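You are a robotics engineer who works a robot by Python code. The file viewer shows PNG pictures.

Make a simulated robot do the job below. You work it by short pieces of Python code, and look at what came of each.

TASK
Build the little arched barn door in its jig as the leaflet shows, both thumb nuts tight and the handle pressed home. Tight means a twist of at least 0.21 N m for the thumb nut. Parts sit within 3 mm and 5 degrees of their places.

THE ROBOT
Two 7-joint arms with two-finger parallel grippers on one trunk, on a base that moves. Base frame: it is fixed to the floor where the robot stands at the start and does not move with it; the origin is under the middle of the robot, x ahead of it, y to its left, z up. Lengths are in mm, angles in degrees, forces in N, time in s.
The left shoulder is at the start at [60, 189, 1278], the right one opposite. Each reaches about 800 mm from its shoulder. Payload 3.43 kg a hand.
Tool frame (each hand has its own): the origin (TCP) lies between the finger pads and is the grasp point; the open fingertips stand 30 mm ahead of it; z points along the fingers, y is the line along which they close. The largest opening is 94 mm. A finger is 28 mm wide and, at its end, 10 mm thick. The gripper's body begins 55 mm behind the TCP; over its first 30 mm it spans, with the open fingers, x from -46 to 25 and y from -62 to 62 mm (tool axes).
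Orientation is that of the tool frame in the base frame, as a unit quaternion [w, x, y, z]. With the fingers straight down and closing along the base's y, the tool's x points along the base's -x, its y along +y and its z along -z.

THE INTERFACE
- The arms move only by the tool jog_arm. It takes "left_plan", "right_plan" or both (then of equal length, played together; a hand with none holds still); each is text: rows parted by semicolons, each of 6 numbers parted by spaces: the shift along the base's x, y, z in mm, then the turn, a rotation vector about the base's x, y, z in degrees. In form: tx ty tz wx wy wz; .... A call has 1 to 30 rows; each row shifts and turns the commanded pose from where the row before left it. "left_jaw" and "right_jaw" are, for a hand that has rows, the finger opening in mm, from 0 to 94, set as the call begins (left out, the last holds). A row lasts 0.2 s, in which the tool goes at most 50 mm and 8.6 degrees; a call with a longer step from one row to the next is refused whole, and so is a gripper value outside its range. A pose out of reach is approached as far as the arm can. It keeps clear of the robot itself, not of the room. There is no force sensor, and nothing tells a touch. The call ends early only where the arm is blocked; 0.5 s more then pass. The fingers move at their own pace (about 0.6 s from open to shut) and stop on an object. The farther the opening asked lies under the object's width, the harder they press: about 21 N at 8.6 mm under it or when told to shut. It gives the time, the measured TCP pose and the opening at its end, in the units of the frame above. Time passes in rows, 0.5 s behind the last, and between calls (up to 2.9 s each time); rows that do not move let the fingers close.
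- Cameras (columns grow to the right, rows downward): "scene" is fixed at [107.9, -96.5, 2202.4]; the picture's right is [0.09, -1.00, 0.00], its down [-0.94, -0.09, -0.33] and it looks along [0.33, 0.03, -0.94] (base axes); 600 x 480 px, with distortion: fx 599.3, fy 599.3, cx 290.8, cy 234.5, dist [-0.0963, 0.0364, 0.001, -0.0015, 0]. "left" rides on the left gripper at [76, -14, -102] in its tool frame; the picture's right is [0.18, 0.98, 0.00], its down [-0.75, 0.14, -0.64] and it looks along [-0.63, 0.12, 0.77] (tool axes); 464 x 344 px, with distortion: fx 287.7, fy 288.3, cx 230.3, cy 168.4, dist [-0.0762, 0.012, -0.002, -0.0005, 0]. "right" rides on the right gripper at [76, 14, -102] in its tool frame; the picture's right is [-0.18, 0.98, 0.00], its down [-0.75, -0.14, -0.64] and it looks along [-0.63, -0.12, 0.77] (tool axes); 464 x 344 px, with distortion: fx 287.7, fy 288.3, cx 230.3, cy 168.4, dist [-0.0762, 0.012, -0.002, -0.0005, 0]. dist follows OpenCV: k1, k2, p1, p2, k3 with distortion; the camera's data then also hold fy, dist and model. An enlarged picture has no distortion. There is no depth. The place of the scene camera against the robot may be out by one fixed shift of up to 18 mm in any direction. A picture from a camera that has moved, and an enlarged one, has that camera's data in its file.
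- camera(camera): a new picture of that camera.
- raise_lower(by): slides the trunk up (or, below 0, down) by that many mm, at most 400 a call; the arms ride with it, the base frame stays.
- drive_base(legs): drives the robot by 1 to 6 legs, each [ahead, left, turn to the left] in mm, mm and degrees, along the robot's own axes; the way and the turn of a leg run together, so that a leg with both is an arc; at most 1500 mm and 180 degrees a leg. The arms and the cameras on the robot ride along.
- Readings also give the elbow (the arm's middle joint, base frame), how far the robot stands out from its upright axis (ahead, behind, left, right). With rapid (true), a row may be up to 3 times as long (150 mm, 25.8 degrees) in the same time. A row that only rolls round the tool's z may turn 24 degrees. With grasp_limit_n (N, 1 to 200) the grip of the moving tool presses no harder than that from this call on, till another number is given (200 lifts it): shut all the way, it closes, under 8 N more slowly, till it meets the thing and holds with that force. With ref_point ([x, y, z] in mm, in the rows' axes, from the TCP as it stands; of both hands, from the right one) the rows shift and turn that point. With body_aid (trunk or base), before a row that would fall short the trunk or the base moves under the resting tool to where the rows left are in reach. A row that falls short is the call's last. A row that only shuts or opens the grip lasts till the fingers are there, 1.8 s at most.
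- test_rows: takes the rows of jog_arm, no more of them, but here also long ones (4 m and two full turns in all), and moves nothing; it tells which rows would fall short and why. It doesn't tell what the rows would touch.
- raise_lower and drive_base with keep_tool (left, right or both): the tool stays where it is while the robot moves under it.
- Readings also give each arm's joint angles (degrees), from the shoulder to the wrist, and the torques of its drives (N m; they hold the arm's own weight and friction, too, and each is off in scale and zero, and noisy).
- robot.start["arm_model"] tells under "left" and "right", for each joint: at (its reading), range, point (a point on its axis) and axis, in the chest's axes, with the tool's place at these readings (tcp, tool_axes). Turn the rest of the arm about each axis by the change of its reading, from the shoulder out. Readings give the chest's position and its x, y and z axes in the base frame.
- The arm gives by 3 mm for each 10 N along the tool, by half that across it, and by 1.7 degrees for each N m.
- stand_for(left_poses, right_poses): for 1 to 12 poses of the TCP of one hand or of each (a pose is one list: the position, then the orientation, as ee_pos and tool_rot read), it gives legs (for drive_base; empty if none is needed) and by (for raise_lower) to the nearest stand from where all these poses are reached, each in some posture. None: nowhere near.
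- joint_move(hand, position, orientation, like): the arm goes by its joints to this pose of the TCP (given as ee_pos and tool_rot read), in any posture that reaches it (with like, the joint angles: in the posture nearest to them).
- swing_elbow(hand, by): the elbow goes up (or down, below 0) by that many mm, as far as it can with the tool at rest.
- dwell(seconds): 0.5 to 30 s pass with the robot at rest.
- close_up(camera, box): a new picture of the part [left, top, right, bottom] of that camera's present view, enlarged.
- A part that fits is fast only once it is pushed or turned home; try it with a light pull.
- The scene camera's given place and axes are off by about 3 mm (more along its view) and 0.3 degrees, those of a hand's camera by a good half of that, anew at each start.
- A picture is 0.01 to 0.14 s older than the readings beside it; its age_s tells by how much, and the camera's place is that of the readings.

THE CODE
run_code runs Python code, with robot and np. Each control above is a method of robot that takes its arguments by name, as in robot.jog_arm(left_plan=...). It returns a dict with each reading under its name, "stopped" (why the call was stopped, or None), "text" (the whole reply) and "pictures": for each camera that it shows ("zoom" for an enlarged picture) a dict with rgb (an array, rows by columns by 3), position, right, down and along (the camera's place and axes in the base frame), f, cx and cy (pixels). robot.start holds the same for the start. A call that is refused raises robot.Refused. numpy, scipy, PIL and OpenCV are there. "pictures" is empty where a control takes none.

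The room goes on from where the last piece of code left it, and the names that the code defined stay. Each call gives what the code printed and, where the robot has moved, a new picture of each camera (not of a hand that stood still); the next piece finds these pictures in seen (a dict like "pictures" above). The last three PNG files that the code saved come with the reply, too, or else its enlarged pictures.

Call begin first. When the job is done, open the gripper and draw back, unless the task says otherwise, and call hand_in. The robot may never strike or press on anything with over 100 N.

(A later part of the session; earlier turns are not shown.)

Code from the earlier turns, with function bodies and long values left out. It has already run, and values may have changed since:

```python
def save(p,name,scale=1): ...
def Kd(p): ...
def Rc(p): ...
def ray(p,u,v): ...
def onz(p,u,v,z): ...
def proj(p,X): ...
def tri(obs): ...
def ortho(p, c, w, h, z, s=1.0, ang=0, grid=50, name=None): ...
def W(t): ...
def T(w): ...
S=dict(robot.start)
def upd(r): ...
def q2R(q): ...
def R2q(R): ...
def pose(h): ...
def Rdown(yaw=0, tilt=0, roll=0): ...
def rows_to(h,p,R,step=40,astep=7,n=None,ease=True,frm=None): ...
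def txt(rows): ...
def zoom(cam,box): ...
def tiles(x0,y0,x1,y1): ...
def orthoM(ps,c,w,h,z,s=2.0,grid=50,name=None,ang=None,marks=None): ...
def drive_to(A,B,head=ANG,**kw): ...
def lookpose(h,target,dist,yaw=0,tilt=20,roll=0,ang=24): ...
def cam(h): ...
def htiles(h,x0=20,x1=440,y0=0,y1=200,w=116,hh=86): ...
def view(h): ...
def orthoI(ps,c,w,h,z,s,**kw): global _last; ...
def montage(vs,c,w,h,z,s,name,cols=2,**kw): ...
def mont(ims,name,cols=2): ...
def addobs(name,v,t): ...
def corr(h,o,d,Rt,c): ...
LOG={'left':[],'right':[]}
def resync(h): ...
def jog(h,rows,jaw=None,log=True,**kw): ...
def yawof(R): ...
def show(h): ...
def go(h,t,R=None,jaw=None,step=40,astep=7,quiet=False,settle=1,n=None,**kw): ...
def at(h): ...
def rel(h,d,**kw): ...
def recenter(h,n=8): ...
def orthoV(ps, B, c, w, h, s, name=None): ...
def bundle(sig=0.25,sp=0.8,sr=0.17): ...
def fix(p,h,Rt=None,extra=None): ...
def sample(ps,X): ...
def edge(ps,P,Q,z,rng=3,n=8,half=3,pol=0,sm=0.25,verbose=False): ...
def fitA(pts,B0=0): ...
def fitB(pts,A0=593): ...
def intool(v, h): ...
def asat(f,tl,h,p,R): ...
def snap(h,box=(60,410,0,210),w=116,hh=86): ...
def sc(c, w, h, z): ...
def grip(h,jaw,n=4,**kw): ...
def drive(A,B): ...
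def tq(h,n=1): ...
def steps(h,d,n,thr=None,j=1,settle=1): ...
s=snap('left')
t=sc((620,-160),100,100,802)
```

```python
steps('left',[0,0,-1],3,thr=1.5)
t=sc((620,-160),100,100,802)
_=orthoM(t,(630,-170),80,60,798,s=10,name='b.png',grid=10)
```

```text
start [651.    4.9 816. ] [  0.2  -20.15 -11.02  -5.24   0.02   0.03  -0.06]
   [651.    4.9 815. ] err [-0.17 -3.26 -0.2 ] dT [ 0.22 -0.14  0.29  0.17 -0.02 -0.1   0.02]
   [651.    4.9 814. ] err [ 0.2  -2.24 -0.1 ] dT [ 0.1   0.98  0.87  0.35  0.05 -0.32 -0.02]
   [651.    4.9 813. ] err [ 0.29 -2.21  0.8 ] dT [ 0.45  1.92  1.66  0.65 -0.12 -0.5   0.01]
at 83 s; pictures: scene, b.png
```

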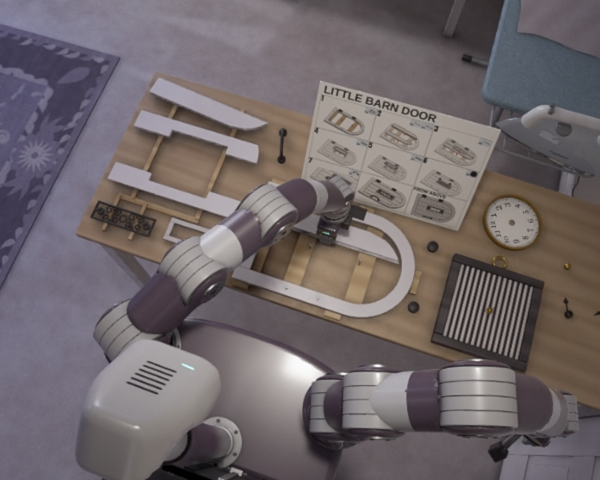

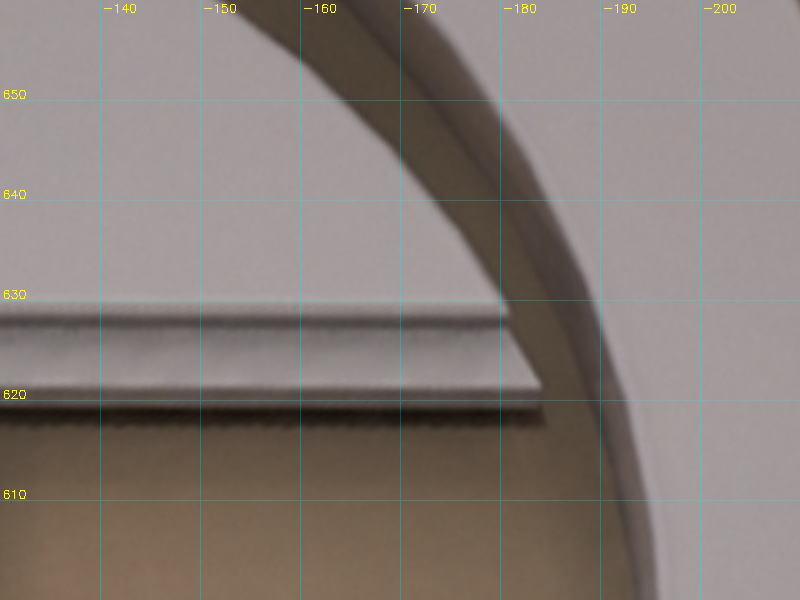

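```python
rel('left',[0,0,2])
grip('left',61,4)
rel('left',[0,0,45],step=10)
grip('left',0,4)
go('left',[608,3,860],step=20)
go('left',[608,3,818],step=10,settle=2)
s=snap('left')
_=orthoM(s,(640,0),180,150,792,s=5,name='b.png',grid=10)
```

```text
left cmd [651.    4.9 815. ] -90.0 err [ 0.49 -2.17 -1.2   0.09 -0.07 -0.05] open 55.2 q [-29.3, 69.1, 15.3, 59.3, -0.1, 36.2, -61.1]
left cmd [651.    4.9 815. ] -90.0 err [ 1.49 -1.2  -2.1   0.25 -0.05 -0.05] open 61.0 q [-29.3, 69.3, 15.3, 59.1, -0.1, 36.3, -61.1]
left cmd [651.    4.9 860. ] -90.0 err [ 1.9   0.45 -1.4   0.25 -0.05 -0.05] open 61.0 q [-29.2, 61.7, 15.7, 64.1, -0.1, 38.4, -61.2]
left cmd [651.    4.9 860. ] -90.0 err [ 2.12  0.4  -1.5  -0.07 -0.09  0.04] open 0.0 q [-29.1, 61.6, 15.8, 64.2, 0.3, 38.1, -61.7]
left cmd [608.   3. 860.] -90.0 err [ 0.9  -1.29  0.2  -0.07 -0.09  0.04] open 0.0 q [-32.0, 54.3, 21.0, 73.7, 0.3, 30.7, -58.8]
left cmd [608.   3. 818.] -90.0 err [-0.39 -0.68 -2.3  -0.07 -0.09  0.04] open 0.0 q [-32.0, 61.1, 21.4, 69.1, 0.4, 28.3, -58.9]
at 90 s; pictures: scene, left, b.png
```

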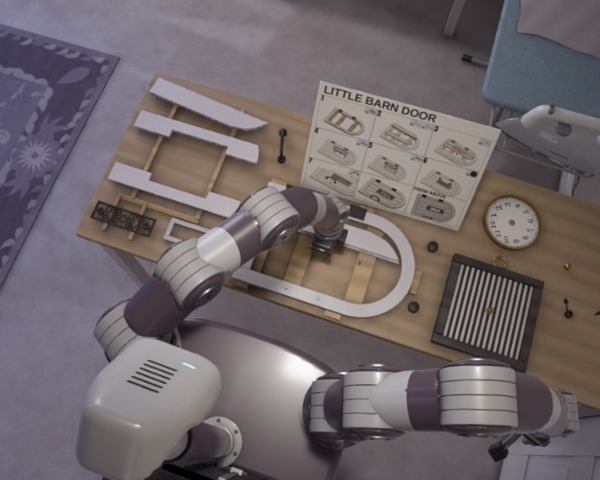

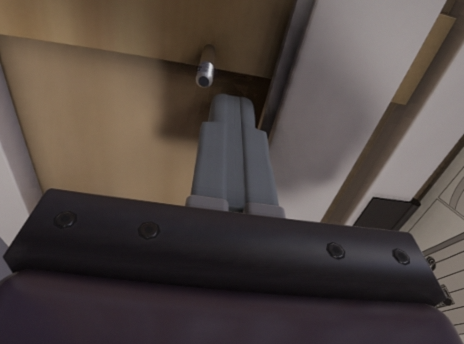

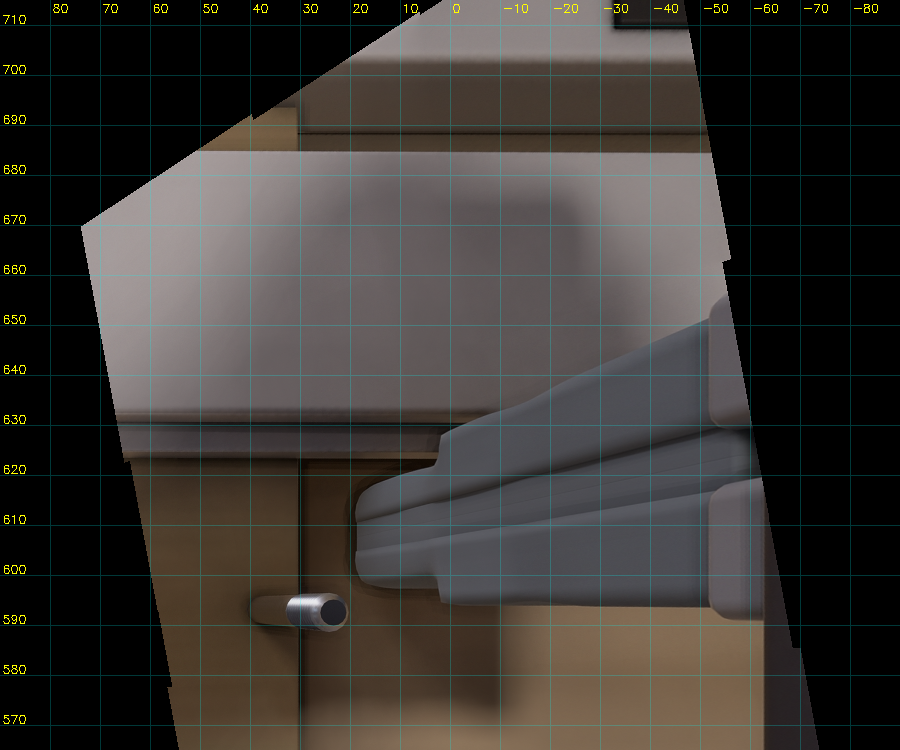

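```python
rel('left',[19,0,0],step=3)
steps('left',[1.5,0,0],4,thr=1.6)
s=snap('left')
_=orthoM(s,(660,0),180,120,798,s=5,name='b.png',grid=10)
t=sc((640,-100),240,140,798)
_=orthoM(t,(650,-100),240,120,798,s=4.5,name='a.png',grid=20)
```

```text
left cmd [627.   3. 818.] -90.0 err [-0.57 -0.98 -0.5  -0.07 -0.09  0.04] open 0.0 q [-30.7, 63.9, 19.1, 65.2, 0.4, 31.6, -60.1]
   start [627.   3. 818.] [  0.81 -18.92 -10.32  -4.72   0.01  -0.13  -0.07]
   [628.5   3.  818. ] err [ 0.72 -0.6  -0.3 ] dT [-0.17  0.04  0.05 -0.11  0.02  0.08  0.01]
   [630.   3. 818.] err [ 0.36 -0.63 -0.3 ] dT [-0.08 -0.25  0.13 -0.16  0.01 -0.02  0.01]
   [631.5   3.  818. ] err [ 0.13 -0.73 -1.6 ] dT [ 0.31  0.18 -0.25 -0.56 -0.1  -0.16  0.  ]
   [633.   3. 818.] err [-0.57 -1.05 -1.2 ] dT [ 1.26 -1.51 -1.13 -1.43 -0.21 -0.77  0.  ]
at 94 s; pictures: scene, left, b.png, a.png
```

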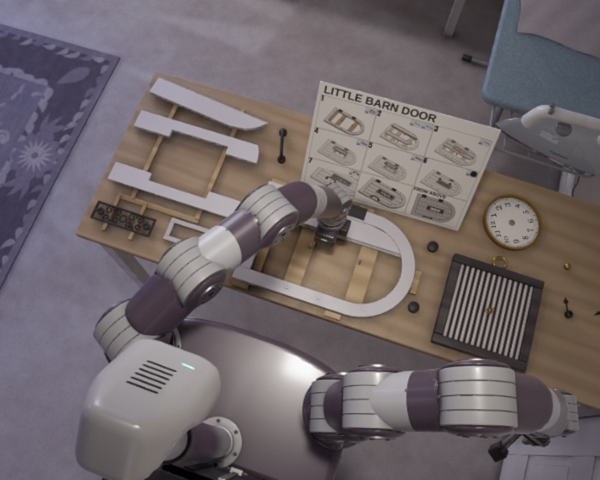

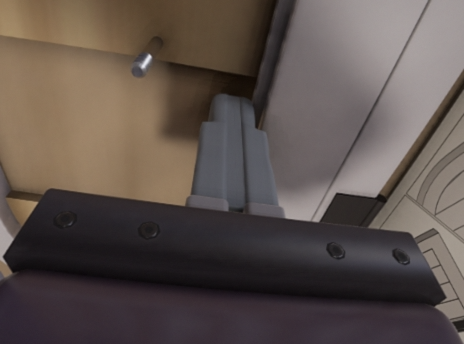

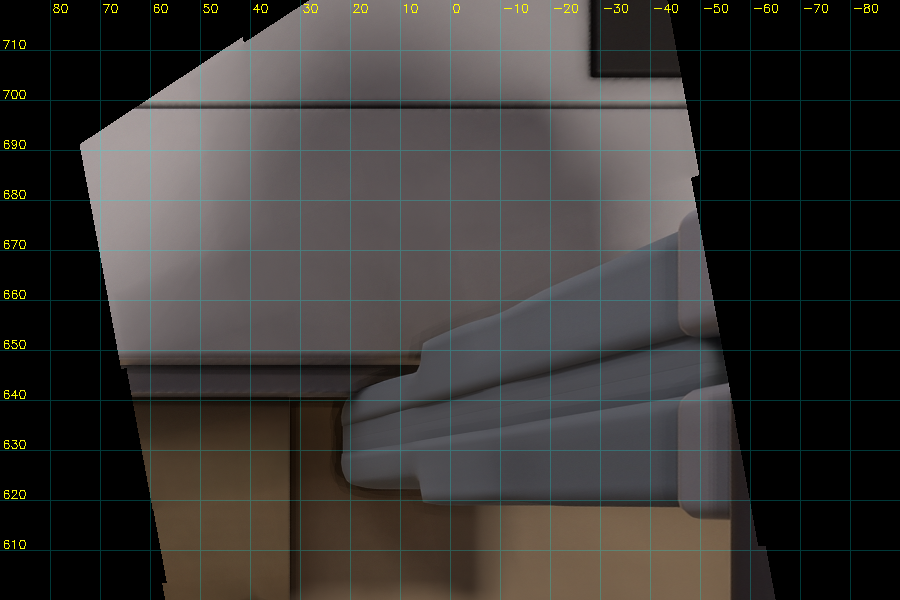

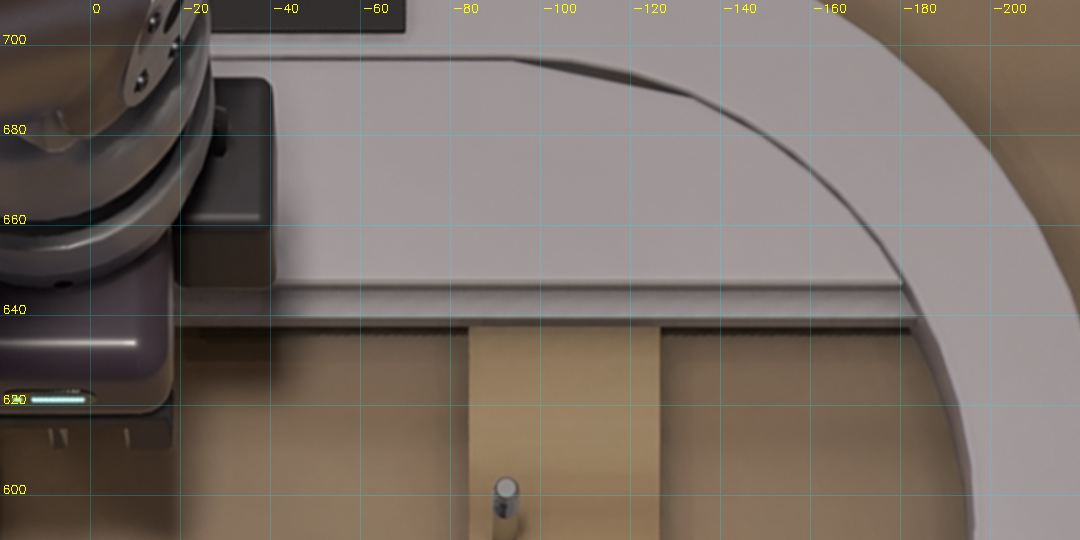

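```python
rel('left',[-6,0,0]); rel('left',[0,0,80],step=20)
go('left',[540,270,920],jaw=80)
t=sc((640,-20),440,180,798)
_=orthoM(t,(620,-20),440,240,798,s=2.6,name='a.png',grid=50)
drive(225,215)
print(robot.stand_for(left_poses=[list(W([884,436,816]))+R2q(Rdown(-97)),list(W([884,436,870]))+R2q(Rdown(-97))])['text'])
```

```text
left cmd [627.   3. 818.] -90.0 err [ 0.67 -0.99 -1.1  -0.16 -0.02 -0.12] open 0.0 q [-30.9, 64.2, 19.0, 64.9, 0.4, 31.7, -59.9]
left cmd [627.   3. 898.] -90.0 err [ 1.93 -1.91 -2.1  -0.16 -0.02 -0.05] open 0.0 q [-30.7, 52.2, 18.6, 72.2, 0.3, 36.9, -60.1]
left cmd [540. 270. 920.] -90.0 err [-1.06 -1.27  1.5  -0.23 -0.11 -0.05] open 79.8 q [4.1, 24.5, 34.0, 106.2, 1.5, 15.1, -96.1]
base [228.04 217.2    0.  ] -13.1
left cmd [610.7  431.74 920.9 ] -89.8 err [-1.06 -1.27  1.5  -0.23 -0.11 -0.05] open 79.8 q [4.0, 24.6, 34.0, 106.1, 0.5, 15.1, -94.9]
right cmd [ 383.03 -284.89 1050.  ] -19.6 err None open 94.3 q [74.3, 13.0, 15.9, 116.1, 0.3, 35.0, -54.3]
legs: [[150.0, 0.0, 0.0]]
by: 0.0
at 101 s; pictures: scene, right, left, a.png
```

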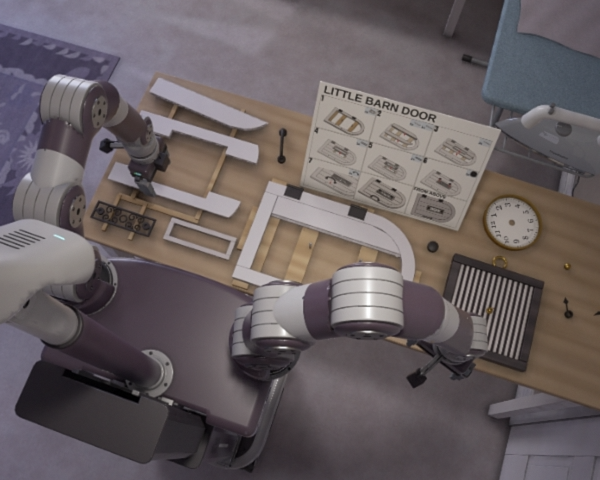

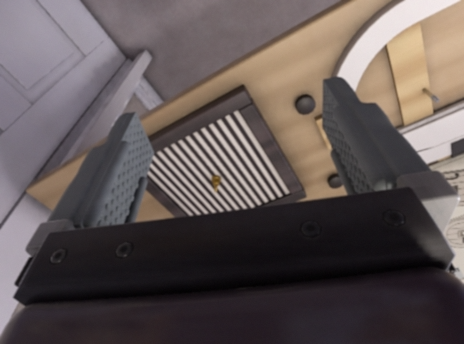

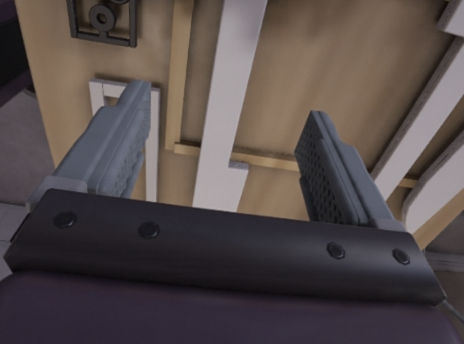

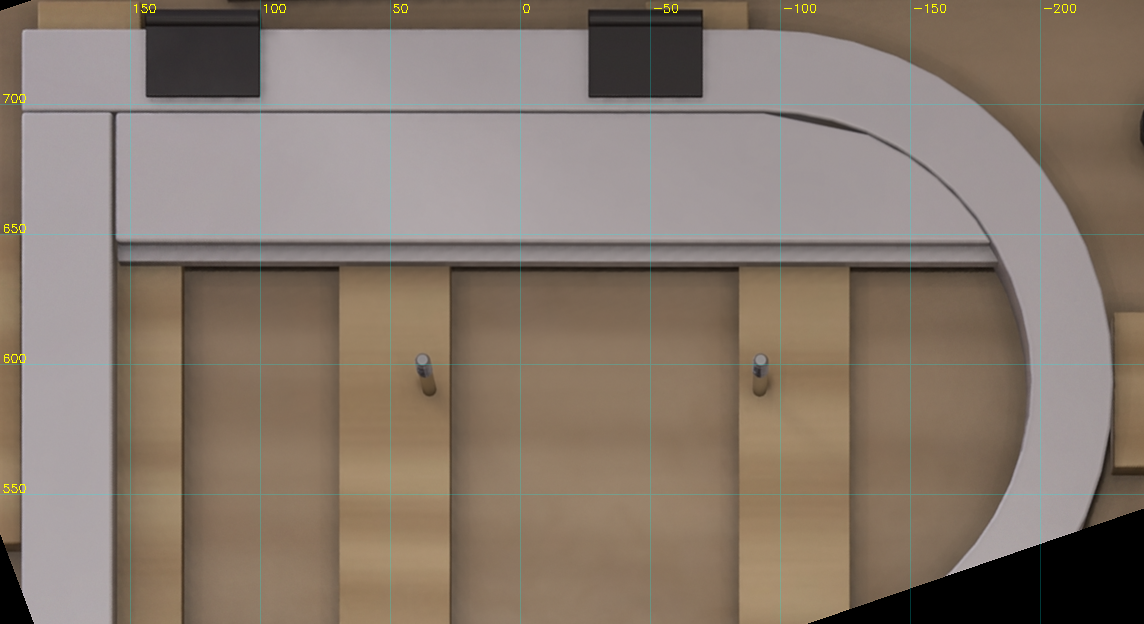

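```python
go('right',[330,-330,960],Rdown(95,-25),astep=8)
p=cam('right'); save(p,'a.png',2)
print(T(p['position']))
```

```text
!! off by [  6.62   6.98   9.5   -2.16   2.89 -13.93] ['right hand out of reach, approached as far as the arm can: row 14 (row 14: joint 6 at its end (1 is at the shoulder); short by 7.0 mm and 7.0 degrees)', "right joints allow a turn about the tool's z of: [340.0, 0.0]"]
right cmd [ 336.61 -323.01  969.5 ] 81.0 err [  6.62   6.98   9.5   -2.16   2.89 -13.93] open 94.3 q [85.1, 42.5, 11.5, 93.1, 3.7, 55.6, -167.5]
[ 306.99 -428.47 1035.2 ]
at 105 s; pictures: scene, right, a.png
```

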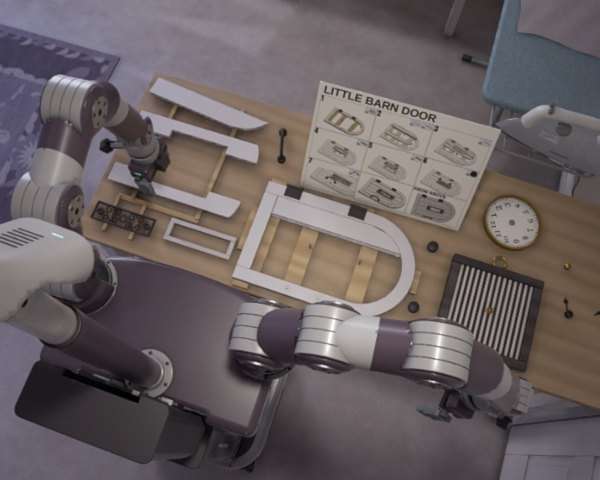

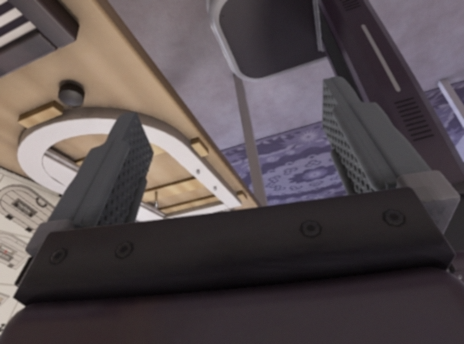

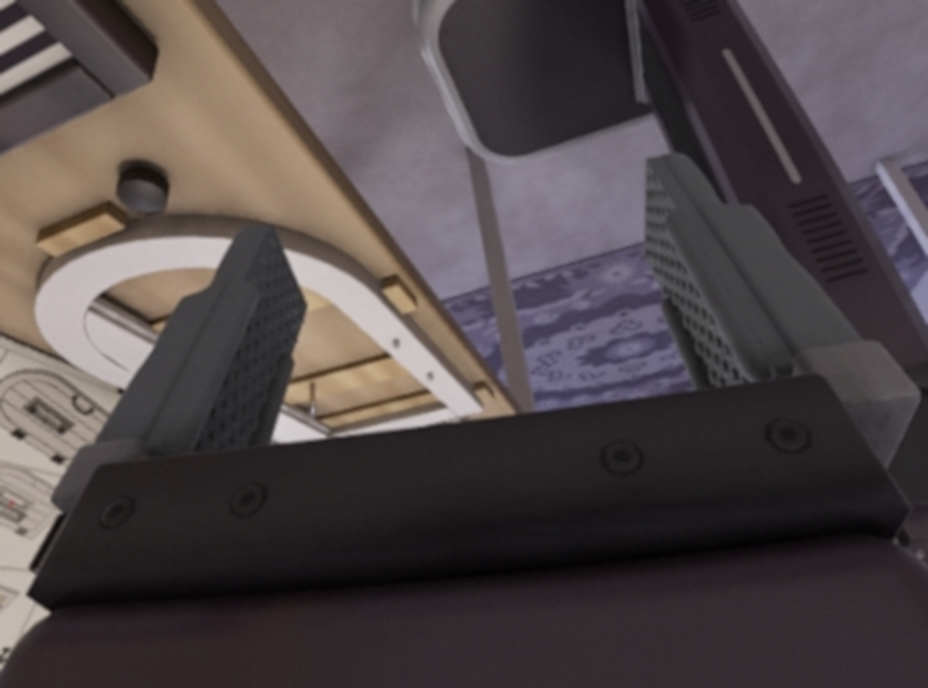

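```python
go('right',[370,-290,1050],Rdown(-20),astep=8)
drive(300,215)
# P1: lower layer edges at B=420: 855.7 and 911.0, angle -6.9; COM 154 from the square end
a=np.radians(-6.9); u=np.array([-np.sin(a),np.cos(a)])
c420=np.array([883.35,420]); send=np.array([900,591.73]); L=(send-c420)@u; g=c420+u*(L-154); print(g)
go('left',[g[0],g[1],900],Rdown(-96.9),step=25)
go('left',[g[0],g[1],840],step=15,settle=2)
s=snap('left')
_=orthoM(s,(g[0],420),180,180,800.3,s=5,name='a.png',grid=10)
f=lambda B,o:(g[0]+o+(B-g[1])*0.121,B)
print('near',fitA(edge(s,f(475,-27.7),f(385,-27.7),800.3,pol=1,rng=5),g[1]),'lip',fitA(edge(s,f(475,27.7),f(385,27.7),794.3,pol=-1,rng=5),g[1]))
```

```text
right cmd [ 370. -290. 1050.] -20.0 err [-1.14  2.43  0.6   0.    0.11 -0.34] open 94.3 q [76.7, 14.6, 14.1, 117.6, -0.2, 33.5, -55.6]
base [300.45 215.08   0.  ] -14.2
left cmd [684.47 426.65 920.6 ] -90.3 err [-1.06 -1.27  1.5  -0.23 -0.11 -0.05] open 79.8 q [4.0, 23.8, 37.1, 103.8, 0.5, 15.2, -94.9]
right cmd [ 436.3  -291.23 1049.6 ] -20.7 err [-1.14  2.43  0.6   0.    0.11 -0.34] open 94.3 q [76.7, 14.6, 14.1, 117.6, -0.1, 33.5, -55.7]
[885.57 438.35]
left cmd [885.57 438.35 900.  ] -96.9 err [ 0.43 -1.15  0.8   0.08  0.09 -0.18] open 79.8 q [3.7, 61.4, 14.2, 56.0, 0.1, 48.3, -100.8]
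left cmd [885.57 438.35 840.  ] -96.9 err [-1.27 -0.95 -1.9   0.08  0.09 -0.18] open 79.8 q [3.6, 70.3, 14.4, 50.7, 0.1, 44.6, -100.8]
near [857.53  -6.73   0.01   6.  ] lip [914.19  -6.8    0.01   6.  ]
at 115 s; pictures: scene, right, left, a.png
```

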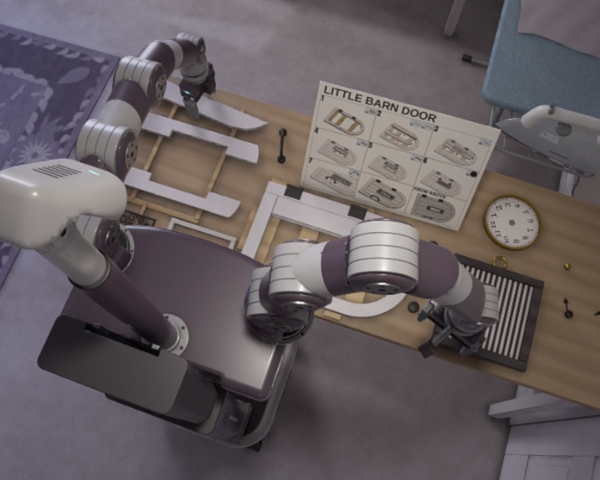

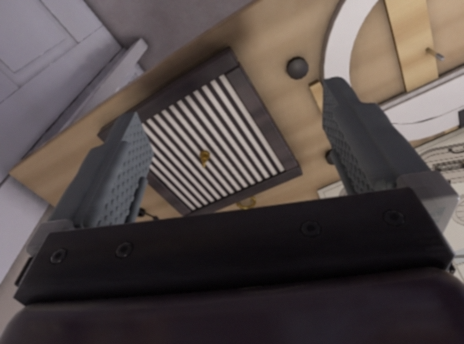

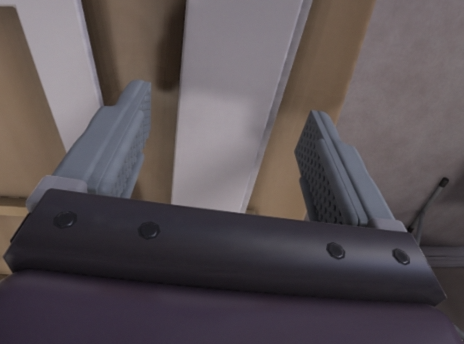

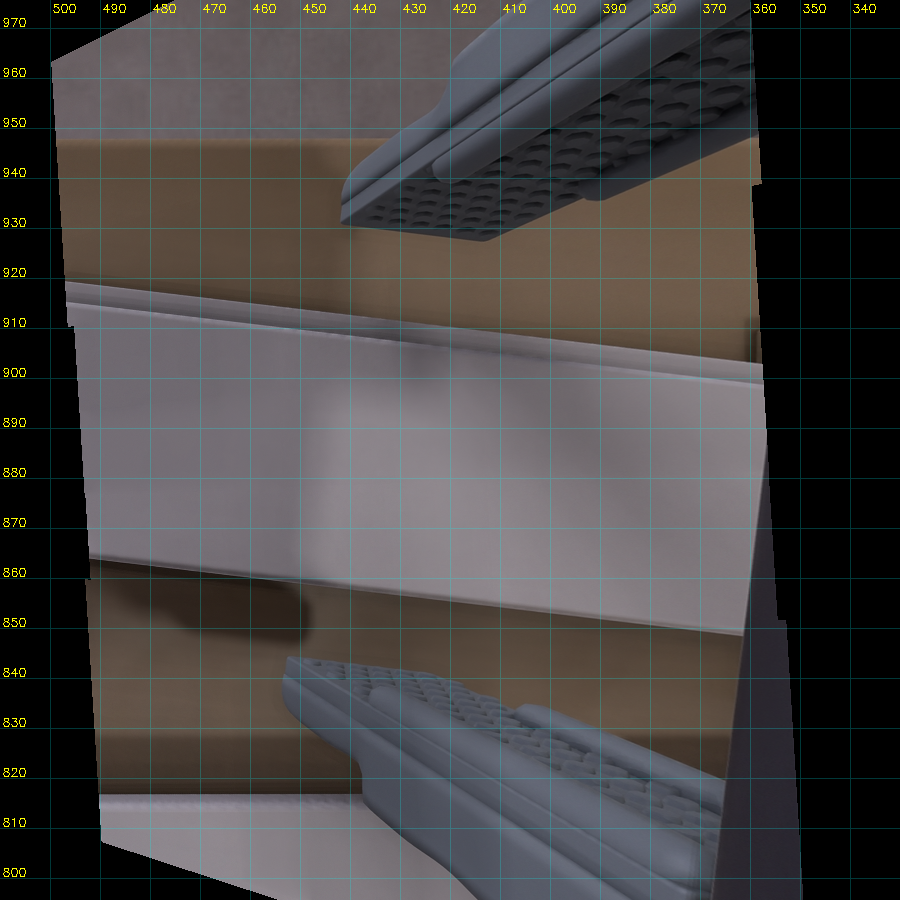

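```python
go('left',[886,439,818.5],Rdown(-96.8),step=8,settle=2)
grip('left',62,2)
grip('left',0,6)
s=snap('left')
_=orthoM(s,(886,435),140,120,802,s=6,name='a.png',grid=10)
rel('left',[0,0,20],step=7)
rel('left',[0,0,65],step=20)
go('left',[700,400,905],Rdown(-90),step=25)
drive(155,60)
```

```text
left cmd [886.  439.  818.5] -96.8 err [-1.29 -2.42 -0.8   0.08  0.09 -0.28] open 79.8 q [3.6, 74.0, 13.8, 48.1, 0.1, 44.2, -100.7]
left cmd [886.  439.  818.5] -96.8 err [-0.29 -1.04 -0.1  -0.01  0.16 -0.28] open 62.0 q [3.6, 74.2, 13.6, 47.9, 0.0, 44.4, -100.7]
left cmd [886.  439.  818.5] -96.8 err [-0.46 -1.6  -0.9   0.07  0.25 -0.28] open 55.4 q [3.6, 74.1, 13.6, 47.9, -0.1, 44.5, -100.6]
left cmd [886.  439.  838.5] -96.8 err [-1.47 -0.82 -0.5   0.15  0.17 -0.28] open 55.4 q [3.6, 70.5, 14.3, 50.5, -0.1, 44.9, -100.6]
left cmd [886.  439.  903.5] -96.8 err [-0.06  0.97 -1.3   0.13  0.49 -0.28] open 55.4 q [3.7, 61.2, 14.3, 55.9, -0.1, 48.8, -100.7]
left cmd [700. 400. 905.] -90.0 err [ 0.84 -2.58 -1.   -0.09  0.07 -0.21] open 55.4 q [-1.1, 26.7, 37.3, 99.5, 0.4, 16.5, -89.5]
base [157.28  59.27   0.  ] -13.4
left cmd [555.28 242.16 904.3 ] -89.9 err [ 0.84 -2.58 -1.   -0.09  0.07 -0.21] open 55.4 q [-1.1, 26.7, 37.3, 99.5, 0.4, 16.5, -89.5]
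right cmd [ 296.16 -448.03 1048.6 ] -20.3 err [-1.14  2.43  0.6   0.    0.11 -0.34] open 94.3 q [76.7, 13.7, 13.9, 117.3, -0.1, 34.9, -55.7]
at 126 s; pictures: scene, right, left, a.png
```

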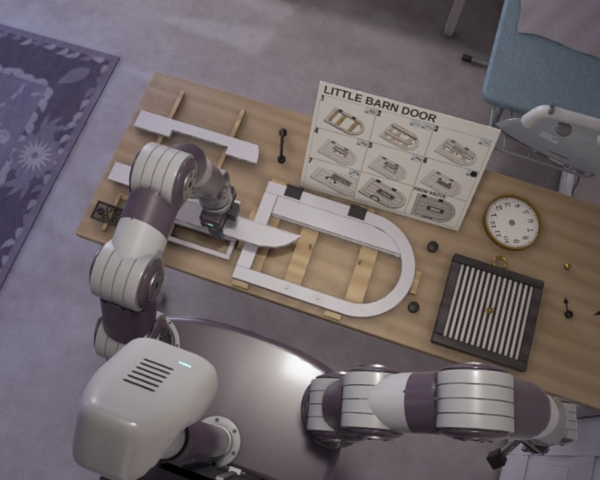

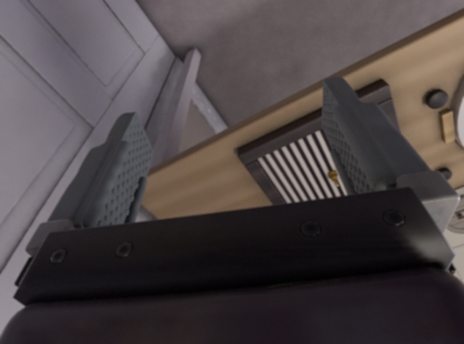

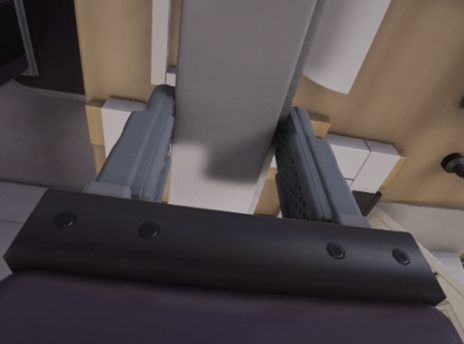

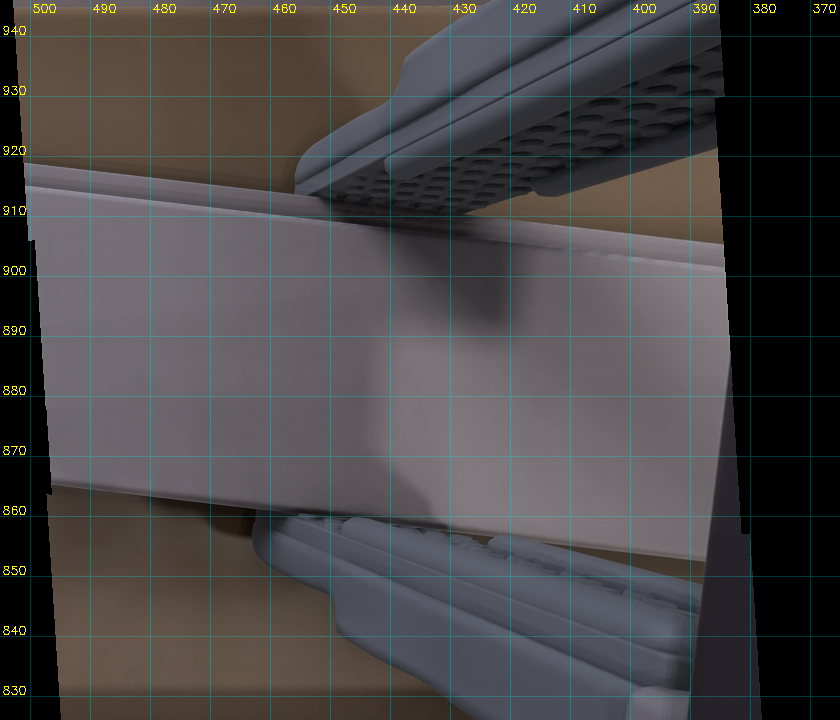

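```python
go('left',[535,2,900],Rdown(-90),step=25)
go('left',[535,2,845],step=15,settle=1)
go('left',[535,2,834],step=5,settle=2)
e=np.mean(LOG['left'][-2:],0); zt=834+e[2]-17; print(zt)
t=sc((550,-60),340,140,815)
_=orthoM(t,(550,-80),280,160,zt,s=4,name='a.png',grid=20)
print('outer',fitA(edge(t,(507,-40),(507,-85),zt,pol=1,rng=4),-60),'inner',fitA(edge(t,(562.5,-50),(562.5,-170),zt-6,pol=-1,rng=3),-60))
_=orthoM(t,(550,-175),60,40,zt,s=12,name='b.png',grid=10)
```

```text
left cmd [535.   2. 900.] -90.0 err [-0.32 -0.87 -2.   -0.09  0.07  0.13] open 55.4 q [-37.7, 36.1, 31.7, 87.0, 0.2, 25.0, -52.7]
left cmd [535.   2. 845.] -90.0 err [ 0.55 -1.07 -1.5   0.    0.    0.13] open 55.4 q [-37.8, 44.8, 33.2, 81.5, 0.2, 20.4, -52.7]
left cmd [535.   2. 834.] -90.0 err [ 2.4   0.62 -0.8  -0.09  0.07  0.13] open 55.4 q [-37.5, 46.5, 33.3, 80.4, 0.3, 19.7, -52.9]
815.8504999999996
outer [505.9    0.33   0.01   8.  ] inner [564.46   0.32   0.02   8.  ]
at 131 s; pictures: scene, left, a.png, b.png
```

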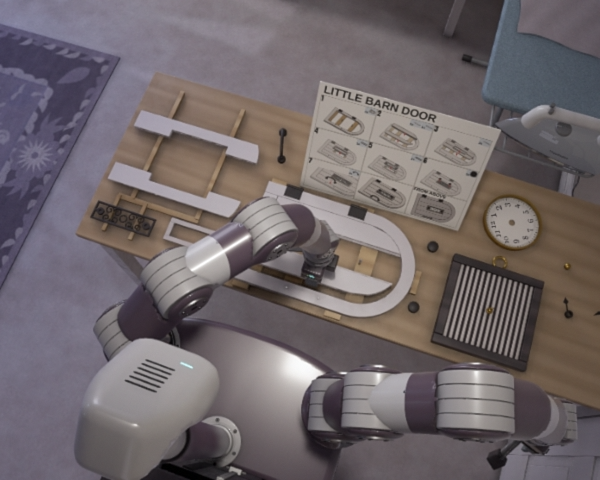

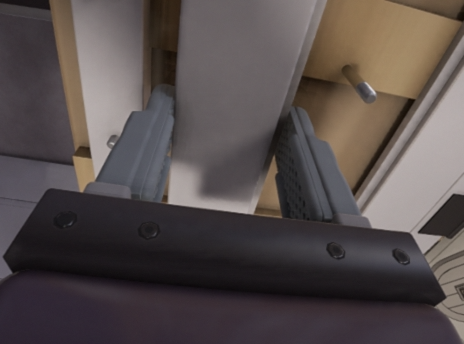

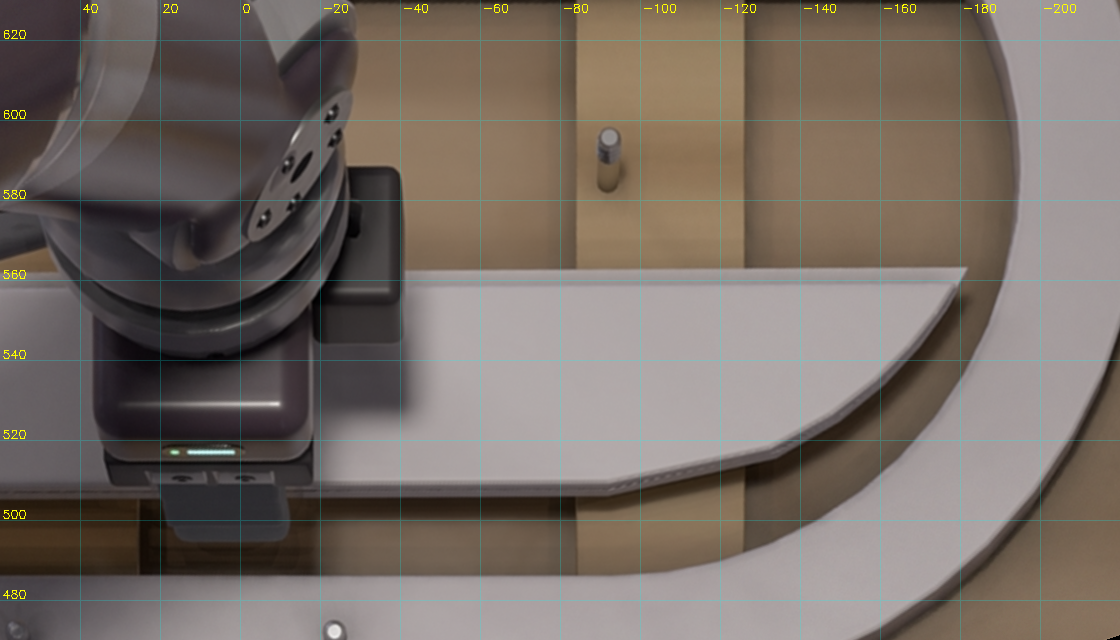

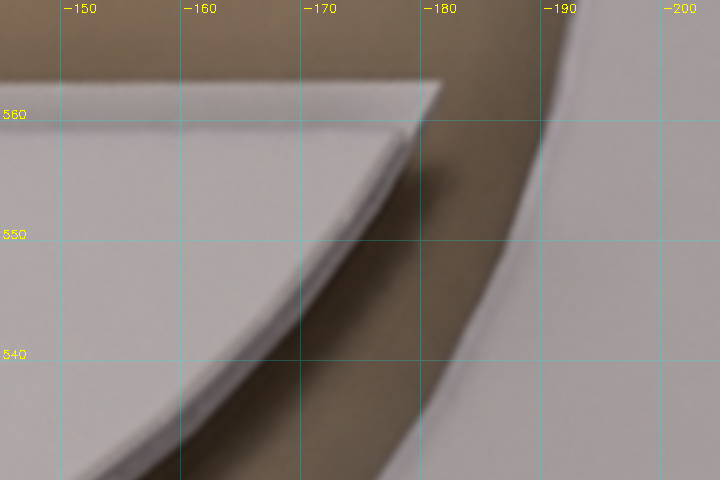

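```python
go('left',[534,-0.8,831],Rdown(-90.33),settle=2)
t=sc((550,-170),80,60,812)
i1=orthoI(t,(550,-175),60,40,812,10,grid=10)
steps('left',[0,0,-3],4,thr=1.6)
steps('left',[0,0,-1],6,thr=1.3)
t=sc((550,-170),80,60,800)
i2=orthoI(t,(550,-175),60,40,798,10,grid=10)
mont([i1,i2],'a.png',2)
```

```text
left cmd [534.   -0.8 831. ] -90.3 err [ 2.17 -1.21 -0.7  -0.09  0.07 -0.04] open 55.4 q [-38.0, 47.3, 33.1, 79.7, 0.2, 19.9, -52.9]
   start [534.   -0.8 831. ] [  0.72 -17.6   -9.29  -3.36   0.04  -0.08  -0.08]
   [534.   -0.8 828. ] err [ 1.81 -0.17 -0.4 ] dT [-0.11  0.39 -0.18 -0.21 -0.06 -0.03  0.05]
   [534.   -0.8 825. ] err [ 0.35 -1.76 -1.7 ] dT [-0.38 -0.11 -0.01 -0.14  0.02  0.06  0.  ]
   [534.   -0.8 822. ] err [ 1.52 -0.24 -0.4 ] dT [ 0.13  0.08  0.   -0.19 -0.04  0.04  0.  ]
   [534.   -0.8 819. ] err [ 0.91 -1.11 -0.2 ] dT [-0.35 -0.05  0.16 -0.15 -0.05  0.    0.07]
   start [534.   -0.8 819. ] [  0.37 -17.65  -9.13  -3.51  -0.01  -0.08  -0.01]
   [534.   -0.8 818. ] err [ 1.62  0.61 -1.3 ] dT [ 0.43  0.92 -0.45 -0.39  0.01  0.16 -0.06]
   [534.   -0.8 817. ] err [ 0.43  0.01 -0.9 ] dT [-0.35  0.72 -0.48 -0.22  0.09  0.13 -0.09]
   [534.   -0.8 816. ] err [ 0.77 -0.11 -0.  ] dT [-0.08  1.58  0.38  0.   -0.02 -0.16  0.02]
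at 136 s; pictures: scene, left, a.png
```

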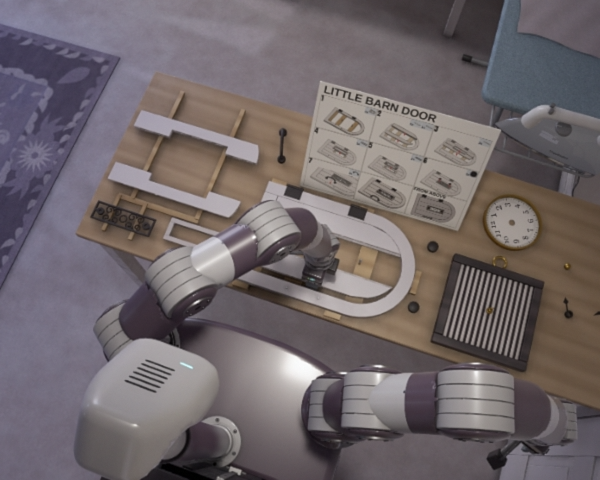

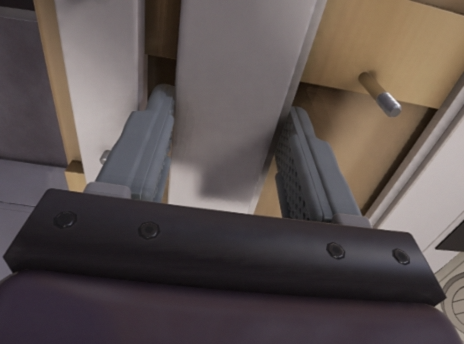

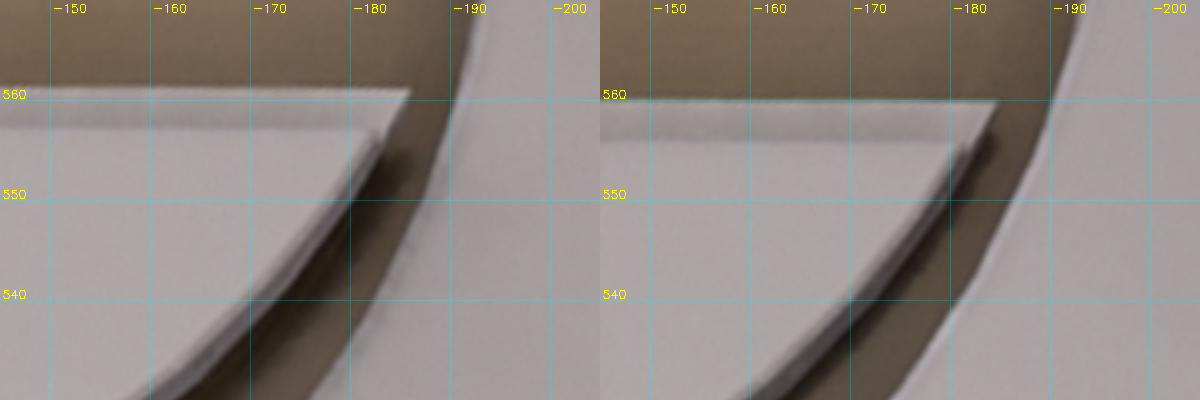

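```python
rel('left',[0,1.0,1])
grip('left',61,4)
rel('left',[0,0,45],step=10)
grip('left',0,4)
go('left',[578,0,860],Rdown(-90),step=20)
go('left',[578,0,817.5],step=10,settle=2)
s=snap('left')
_=orthoM(s,(550,0),180,150,792,s=4,name='b.png',grid=10)
rel('left',[-19,0,0],step=3)
steps('left',[-1.5,0,0],6,thr=0.9,j=3)
t=sc((550,-100),240,140,798)
_=orthoM(t,(550,-100),240,140,798,s=4.5,name='a.png',grid=20)
```

```text
left cmd [534.    0.2 817. ] -90.3 err [ 1.91  0.1  -1.3  -0.02  0.16 -0.04] open 55.4 q [-38.0, 49.5, 33.4, 78.3, 0.2, 18.9, -52.9]
left cmd [534.    0.2 817. ] -90.3 err [ 2.03  0.02 -1.1  -0.02  0.16 -0.04] open 60.8 q [-38.0, 49.5, 33.4, 78.2, 0.1, 19.0, -52.8]
left cmd [534.    0.2 862. ] -90.3 err [-0.15 -0.72 -0.8  -0.02  0.16 -0.04] open 60.8 q [-38.1, 41.8, 32.9, 83.3, 0.1, 22.0, -52.7]
left cmd [534.    0.2 862. ] -90.3 err [ 1.38 -0.24 -2.    0.14  0.18  0.05] open 0.1 q [-38.1, 42.1, 32.7, 83.1, 0.0, 22.3, -52.6]
left cmd [578.  -0. 860.] -90.0 err [-0.45  0.16 -1.2   0.16  0.02  0.2 ] open 0.1 q [-34.6, 47.7, 28.9, 75.7, -0.1, 27.6, -55.5]
left cmd [578.   -0.  817.5] -90.0 err [ 0.3  -1.61 -1.1   0.09 -0.07  0.2 ] open 0.1 q [-34.7, 54.9, 29.1, 70.9, -0.2, 25.0, -55.3]
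left cmd [559.    0.  817.5] -90.0 err [ 1.77 -0.27  0.1   0.09 -0.07  0.2 ] open 0.1 q [-35.9, 52.3, 31.1, 74.2, -0.2, 22.2, -54.1]
   start [559.    0.  817.5] [  0.77 -16.85  -9.72  -4.14   0.03   0.09  -0.07]
   [557.5   0.  817.5] err [ 0.75  0.34 -1.  ] dT [-0.41 -0.42  0.77  0.84  0.01 -0.07  0.  ]
   [556.    0.  817.5] err [ 1.03 -0.99 -2.1 ] dT [-0.65 -0.46  0.64  0.62 -0.03 -0.03  0.05]
   [554.5   0.  817.5] err [ 0.96 -0.04 -0.4 ] dT [-0.4   0.28  0.66  0.6  -0.02  0.19  0.01]
   [553.    0.  817.5] err [ 1.51 -0.37 -0.7 ] dT [-1.49  0.    1.65  1.9   0.04  0.53  0.07]
at 147 s; pictures: scene, left, b.png, a.png
```

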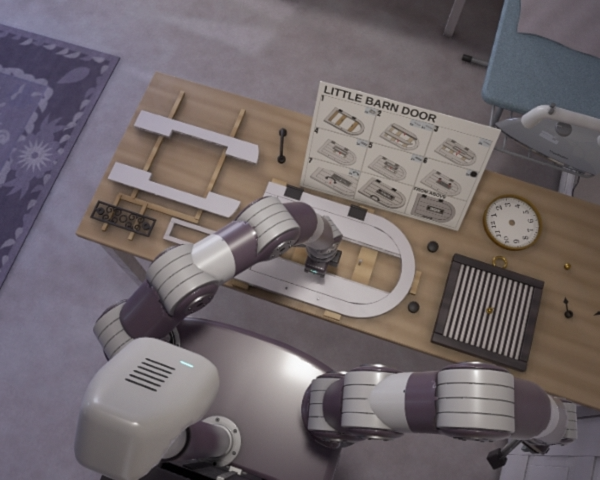

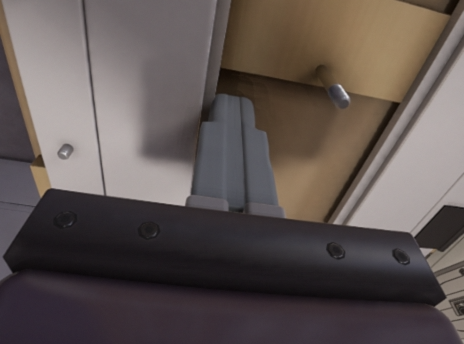

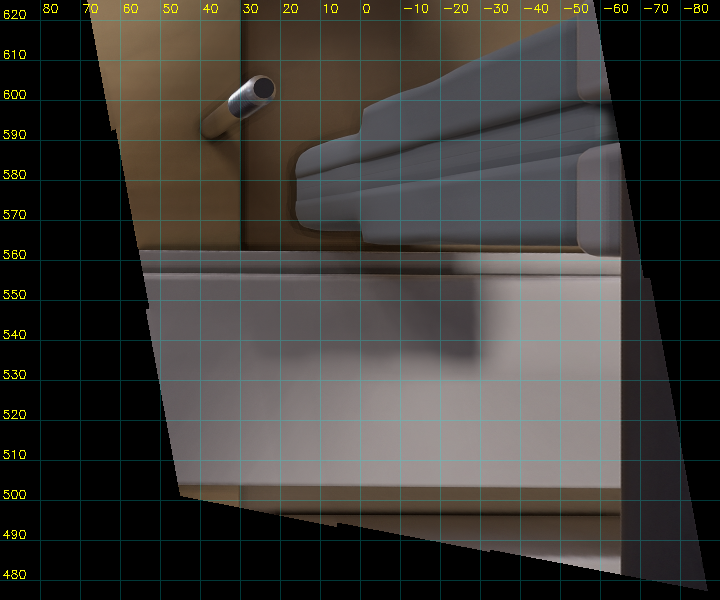

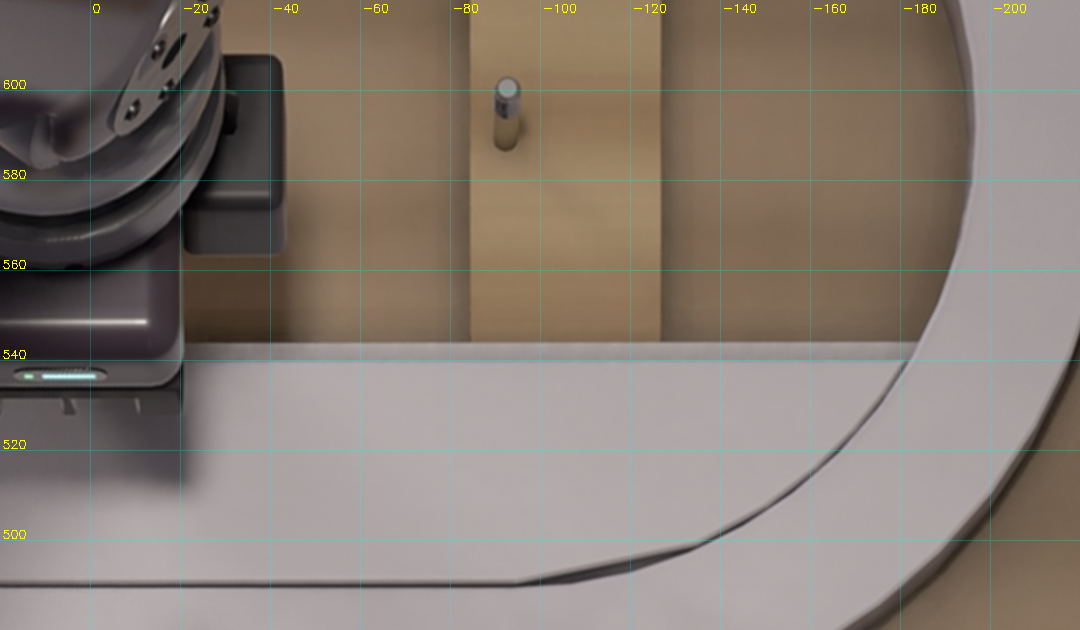

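```python
rel('left',[6,0,0]); rel('left',[0,0,80],step=20)
go('left',[540,270,920],jaw=50)
t=sc((590,-20),440,280,798); ref2=t
_=orthoM(t,(593,-20),440,290,798,s=2.6,name='a.png',grid=50)
print('near seam',fitA(edge(t,(490,140),(490,-80),798,pol='dark')),'far seam',fitA(edge(t,(696.3,140),(696.3,-80),798,pol='dark')))
print('far out',fitA(edge(t,(728,90),(728,-20),798)),'left out',fitB(edge(t,(470,192),(720,192),798)))
print('P1 lip',fitA(edge(t,(545.5,120),(545.5,-170),792,pol=-1)),'P3 top',fitA(edge(t,(647,120),(647,-170),798,pol=1,rng=1.5)),'left in',fitB(edge(t,(560,157),(630,157),798,pol=1)),'arch',edge(t,(590,-196),(596,-196),798,n=3,half=1,rng=4)[:,1])
drive(235,215)
go('left',[800.7,420.7,900],Rdown(-90),step=25)
go('left',[800.7,420.7,838],step=15,settle=2)
s=snap('left')
_=orthoM(s,(790,415),180,140,800.3,s=5,name='b.png',grid=10)
print('notch',fitA(edge(s,(786,470),(786,360),800.3,pol=1,rng=5),420.7),'far',fitA(edge(s,(815.3,470),(815.3,360),800.3,pol=-1,rng=5),420.7))
```

```text
left cmd [559.    0.  817.5] -90.0 err [ 0.55 -0.37  0.2   0.02 -0.16  0.13] open 0.1 q [-36.0, 52.1, 31.2, 74.4, -0.2, 22.2, -54.1]
left cmd [559.    0.  897.5] -90.0 err [ 1.08 -0.85 -1.4   0.02 -0.16  0.13] open 0.1 q [-36.0, 39.7, 29.9, 82.0, -0.2, 28.2, -54.1]
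left cmd [540. 270. 920.] -90.0 err [-0.44  0.42 -0.4  -0.07 -0.09  0.13] open 49.6 q [4.1, 21.7, 38.6, 103.4, 0.4, 16.2, -94.7]
near seam [489.83   0.05   0.02   8.  ] far seam [695.66  -0.06   0.03   8.  ]
far out [727.35  -0.06   0.02   8.  ] left out [191.49  -0.02   0.02   8.  ]
P1 lip [545.34   0.1    0.02   8.  ] P3 top [645.8   -0.01   0.02   8.  ] left in [156.78   0.02   0.02   8.  ] arch [-196.5 -196.7 -196.5]
base [231.1  212.29   0.  ] -13.4
left cmd [615.27 425.35 919.5 ] -89.8 err [-0.44  0.42 -0.4  -0.07 -0.09  0.13] open 49.6 q [4.0, 21.7, 38.6, 103.4, 0.1, 16.2, -94.4]
right cmd [ 373.32 -295.63 1050.4 ] -20.3 err [-1.14  2.43  0.6   0.    0.11 -0.34] open 94.3 q [76.7, 13.7, 13.9, 117.3, -0.1, 34.9, -55.7]
left cmd [800.7 420.7 900. ] -90.0 err [-1.84  1.09  0.    0.02 -0.16  0.2 ] open 49.6 q [2.0, 56.0, 18.9, 61.0, 0.1, 44.0, -92.3]
left cmd [800.7 420.7 838. ] -90.0 err [-0.78  0.53  0.6  -0.05 -0.25  0.2 ] open 49.6 q [1.9, 65.2, 18.9, 55.3, 0.1, 40.5, -92.2]
notch [786.01  -0.22   0.02   7.  ] far [815.51  -0.26   0.02   8.  ]
at 158 s; pictures: scene, right, left, a.png, b.png
```

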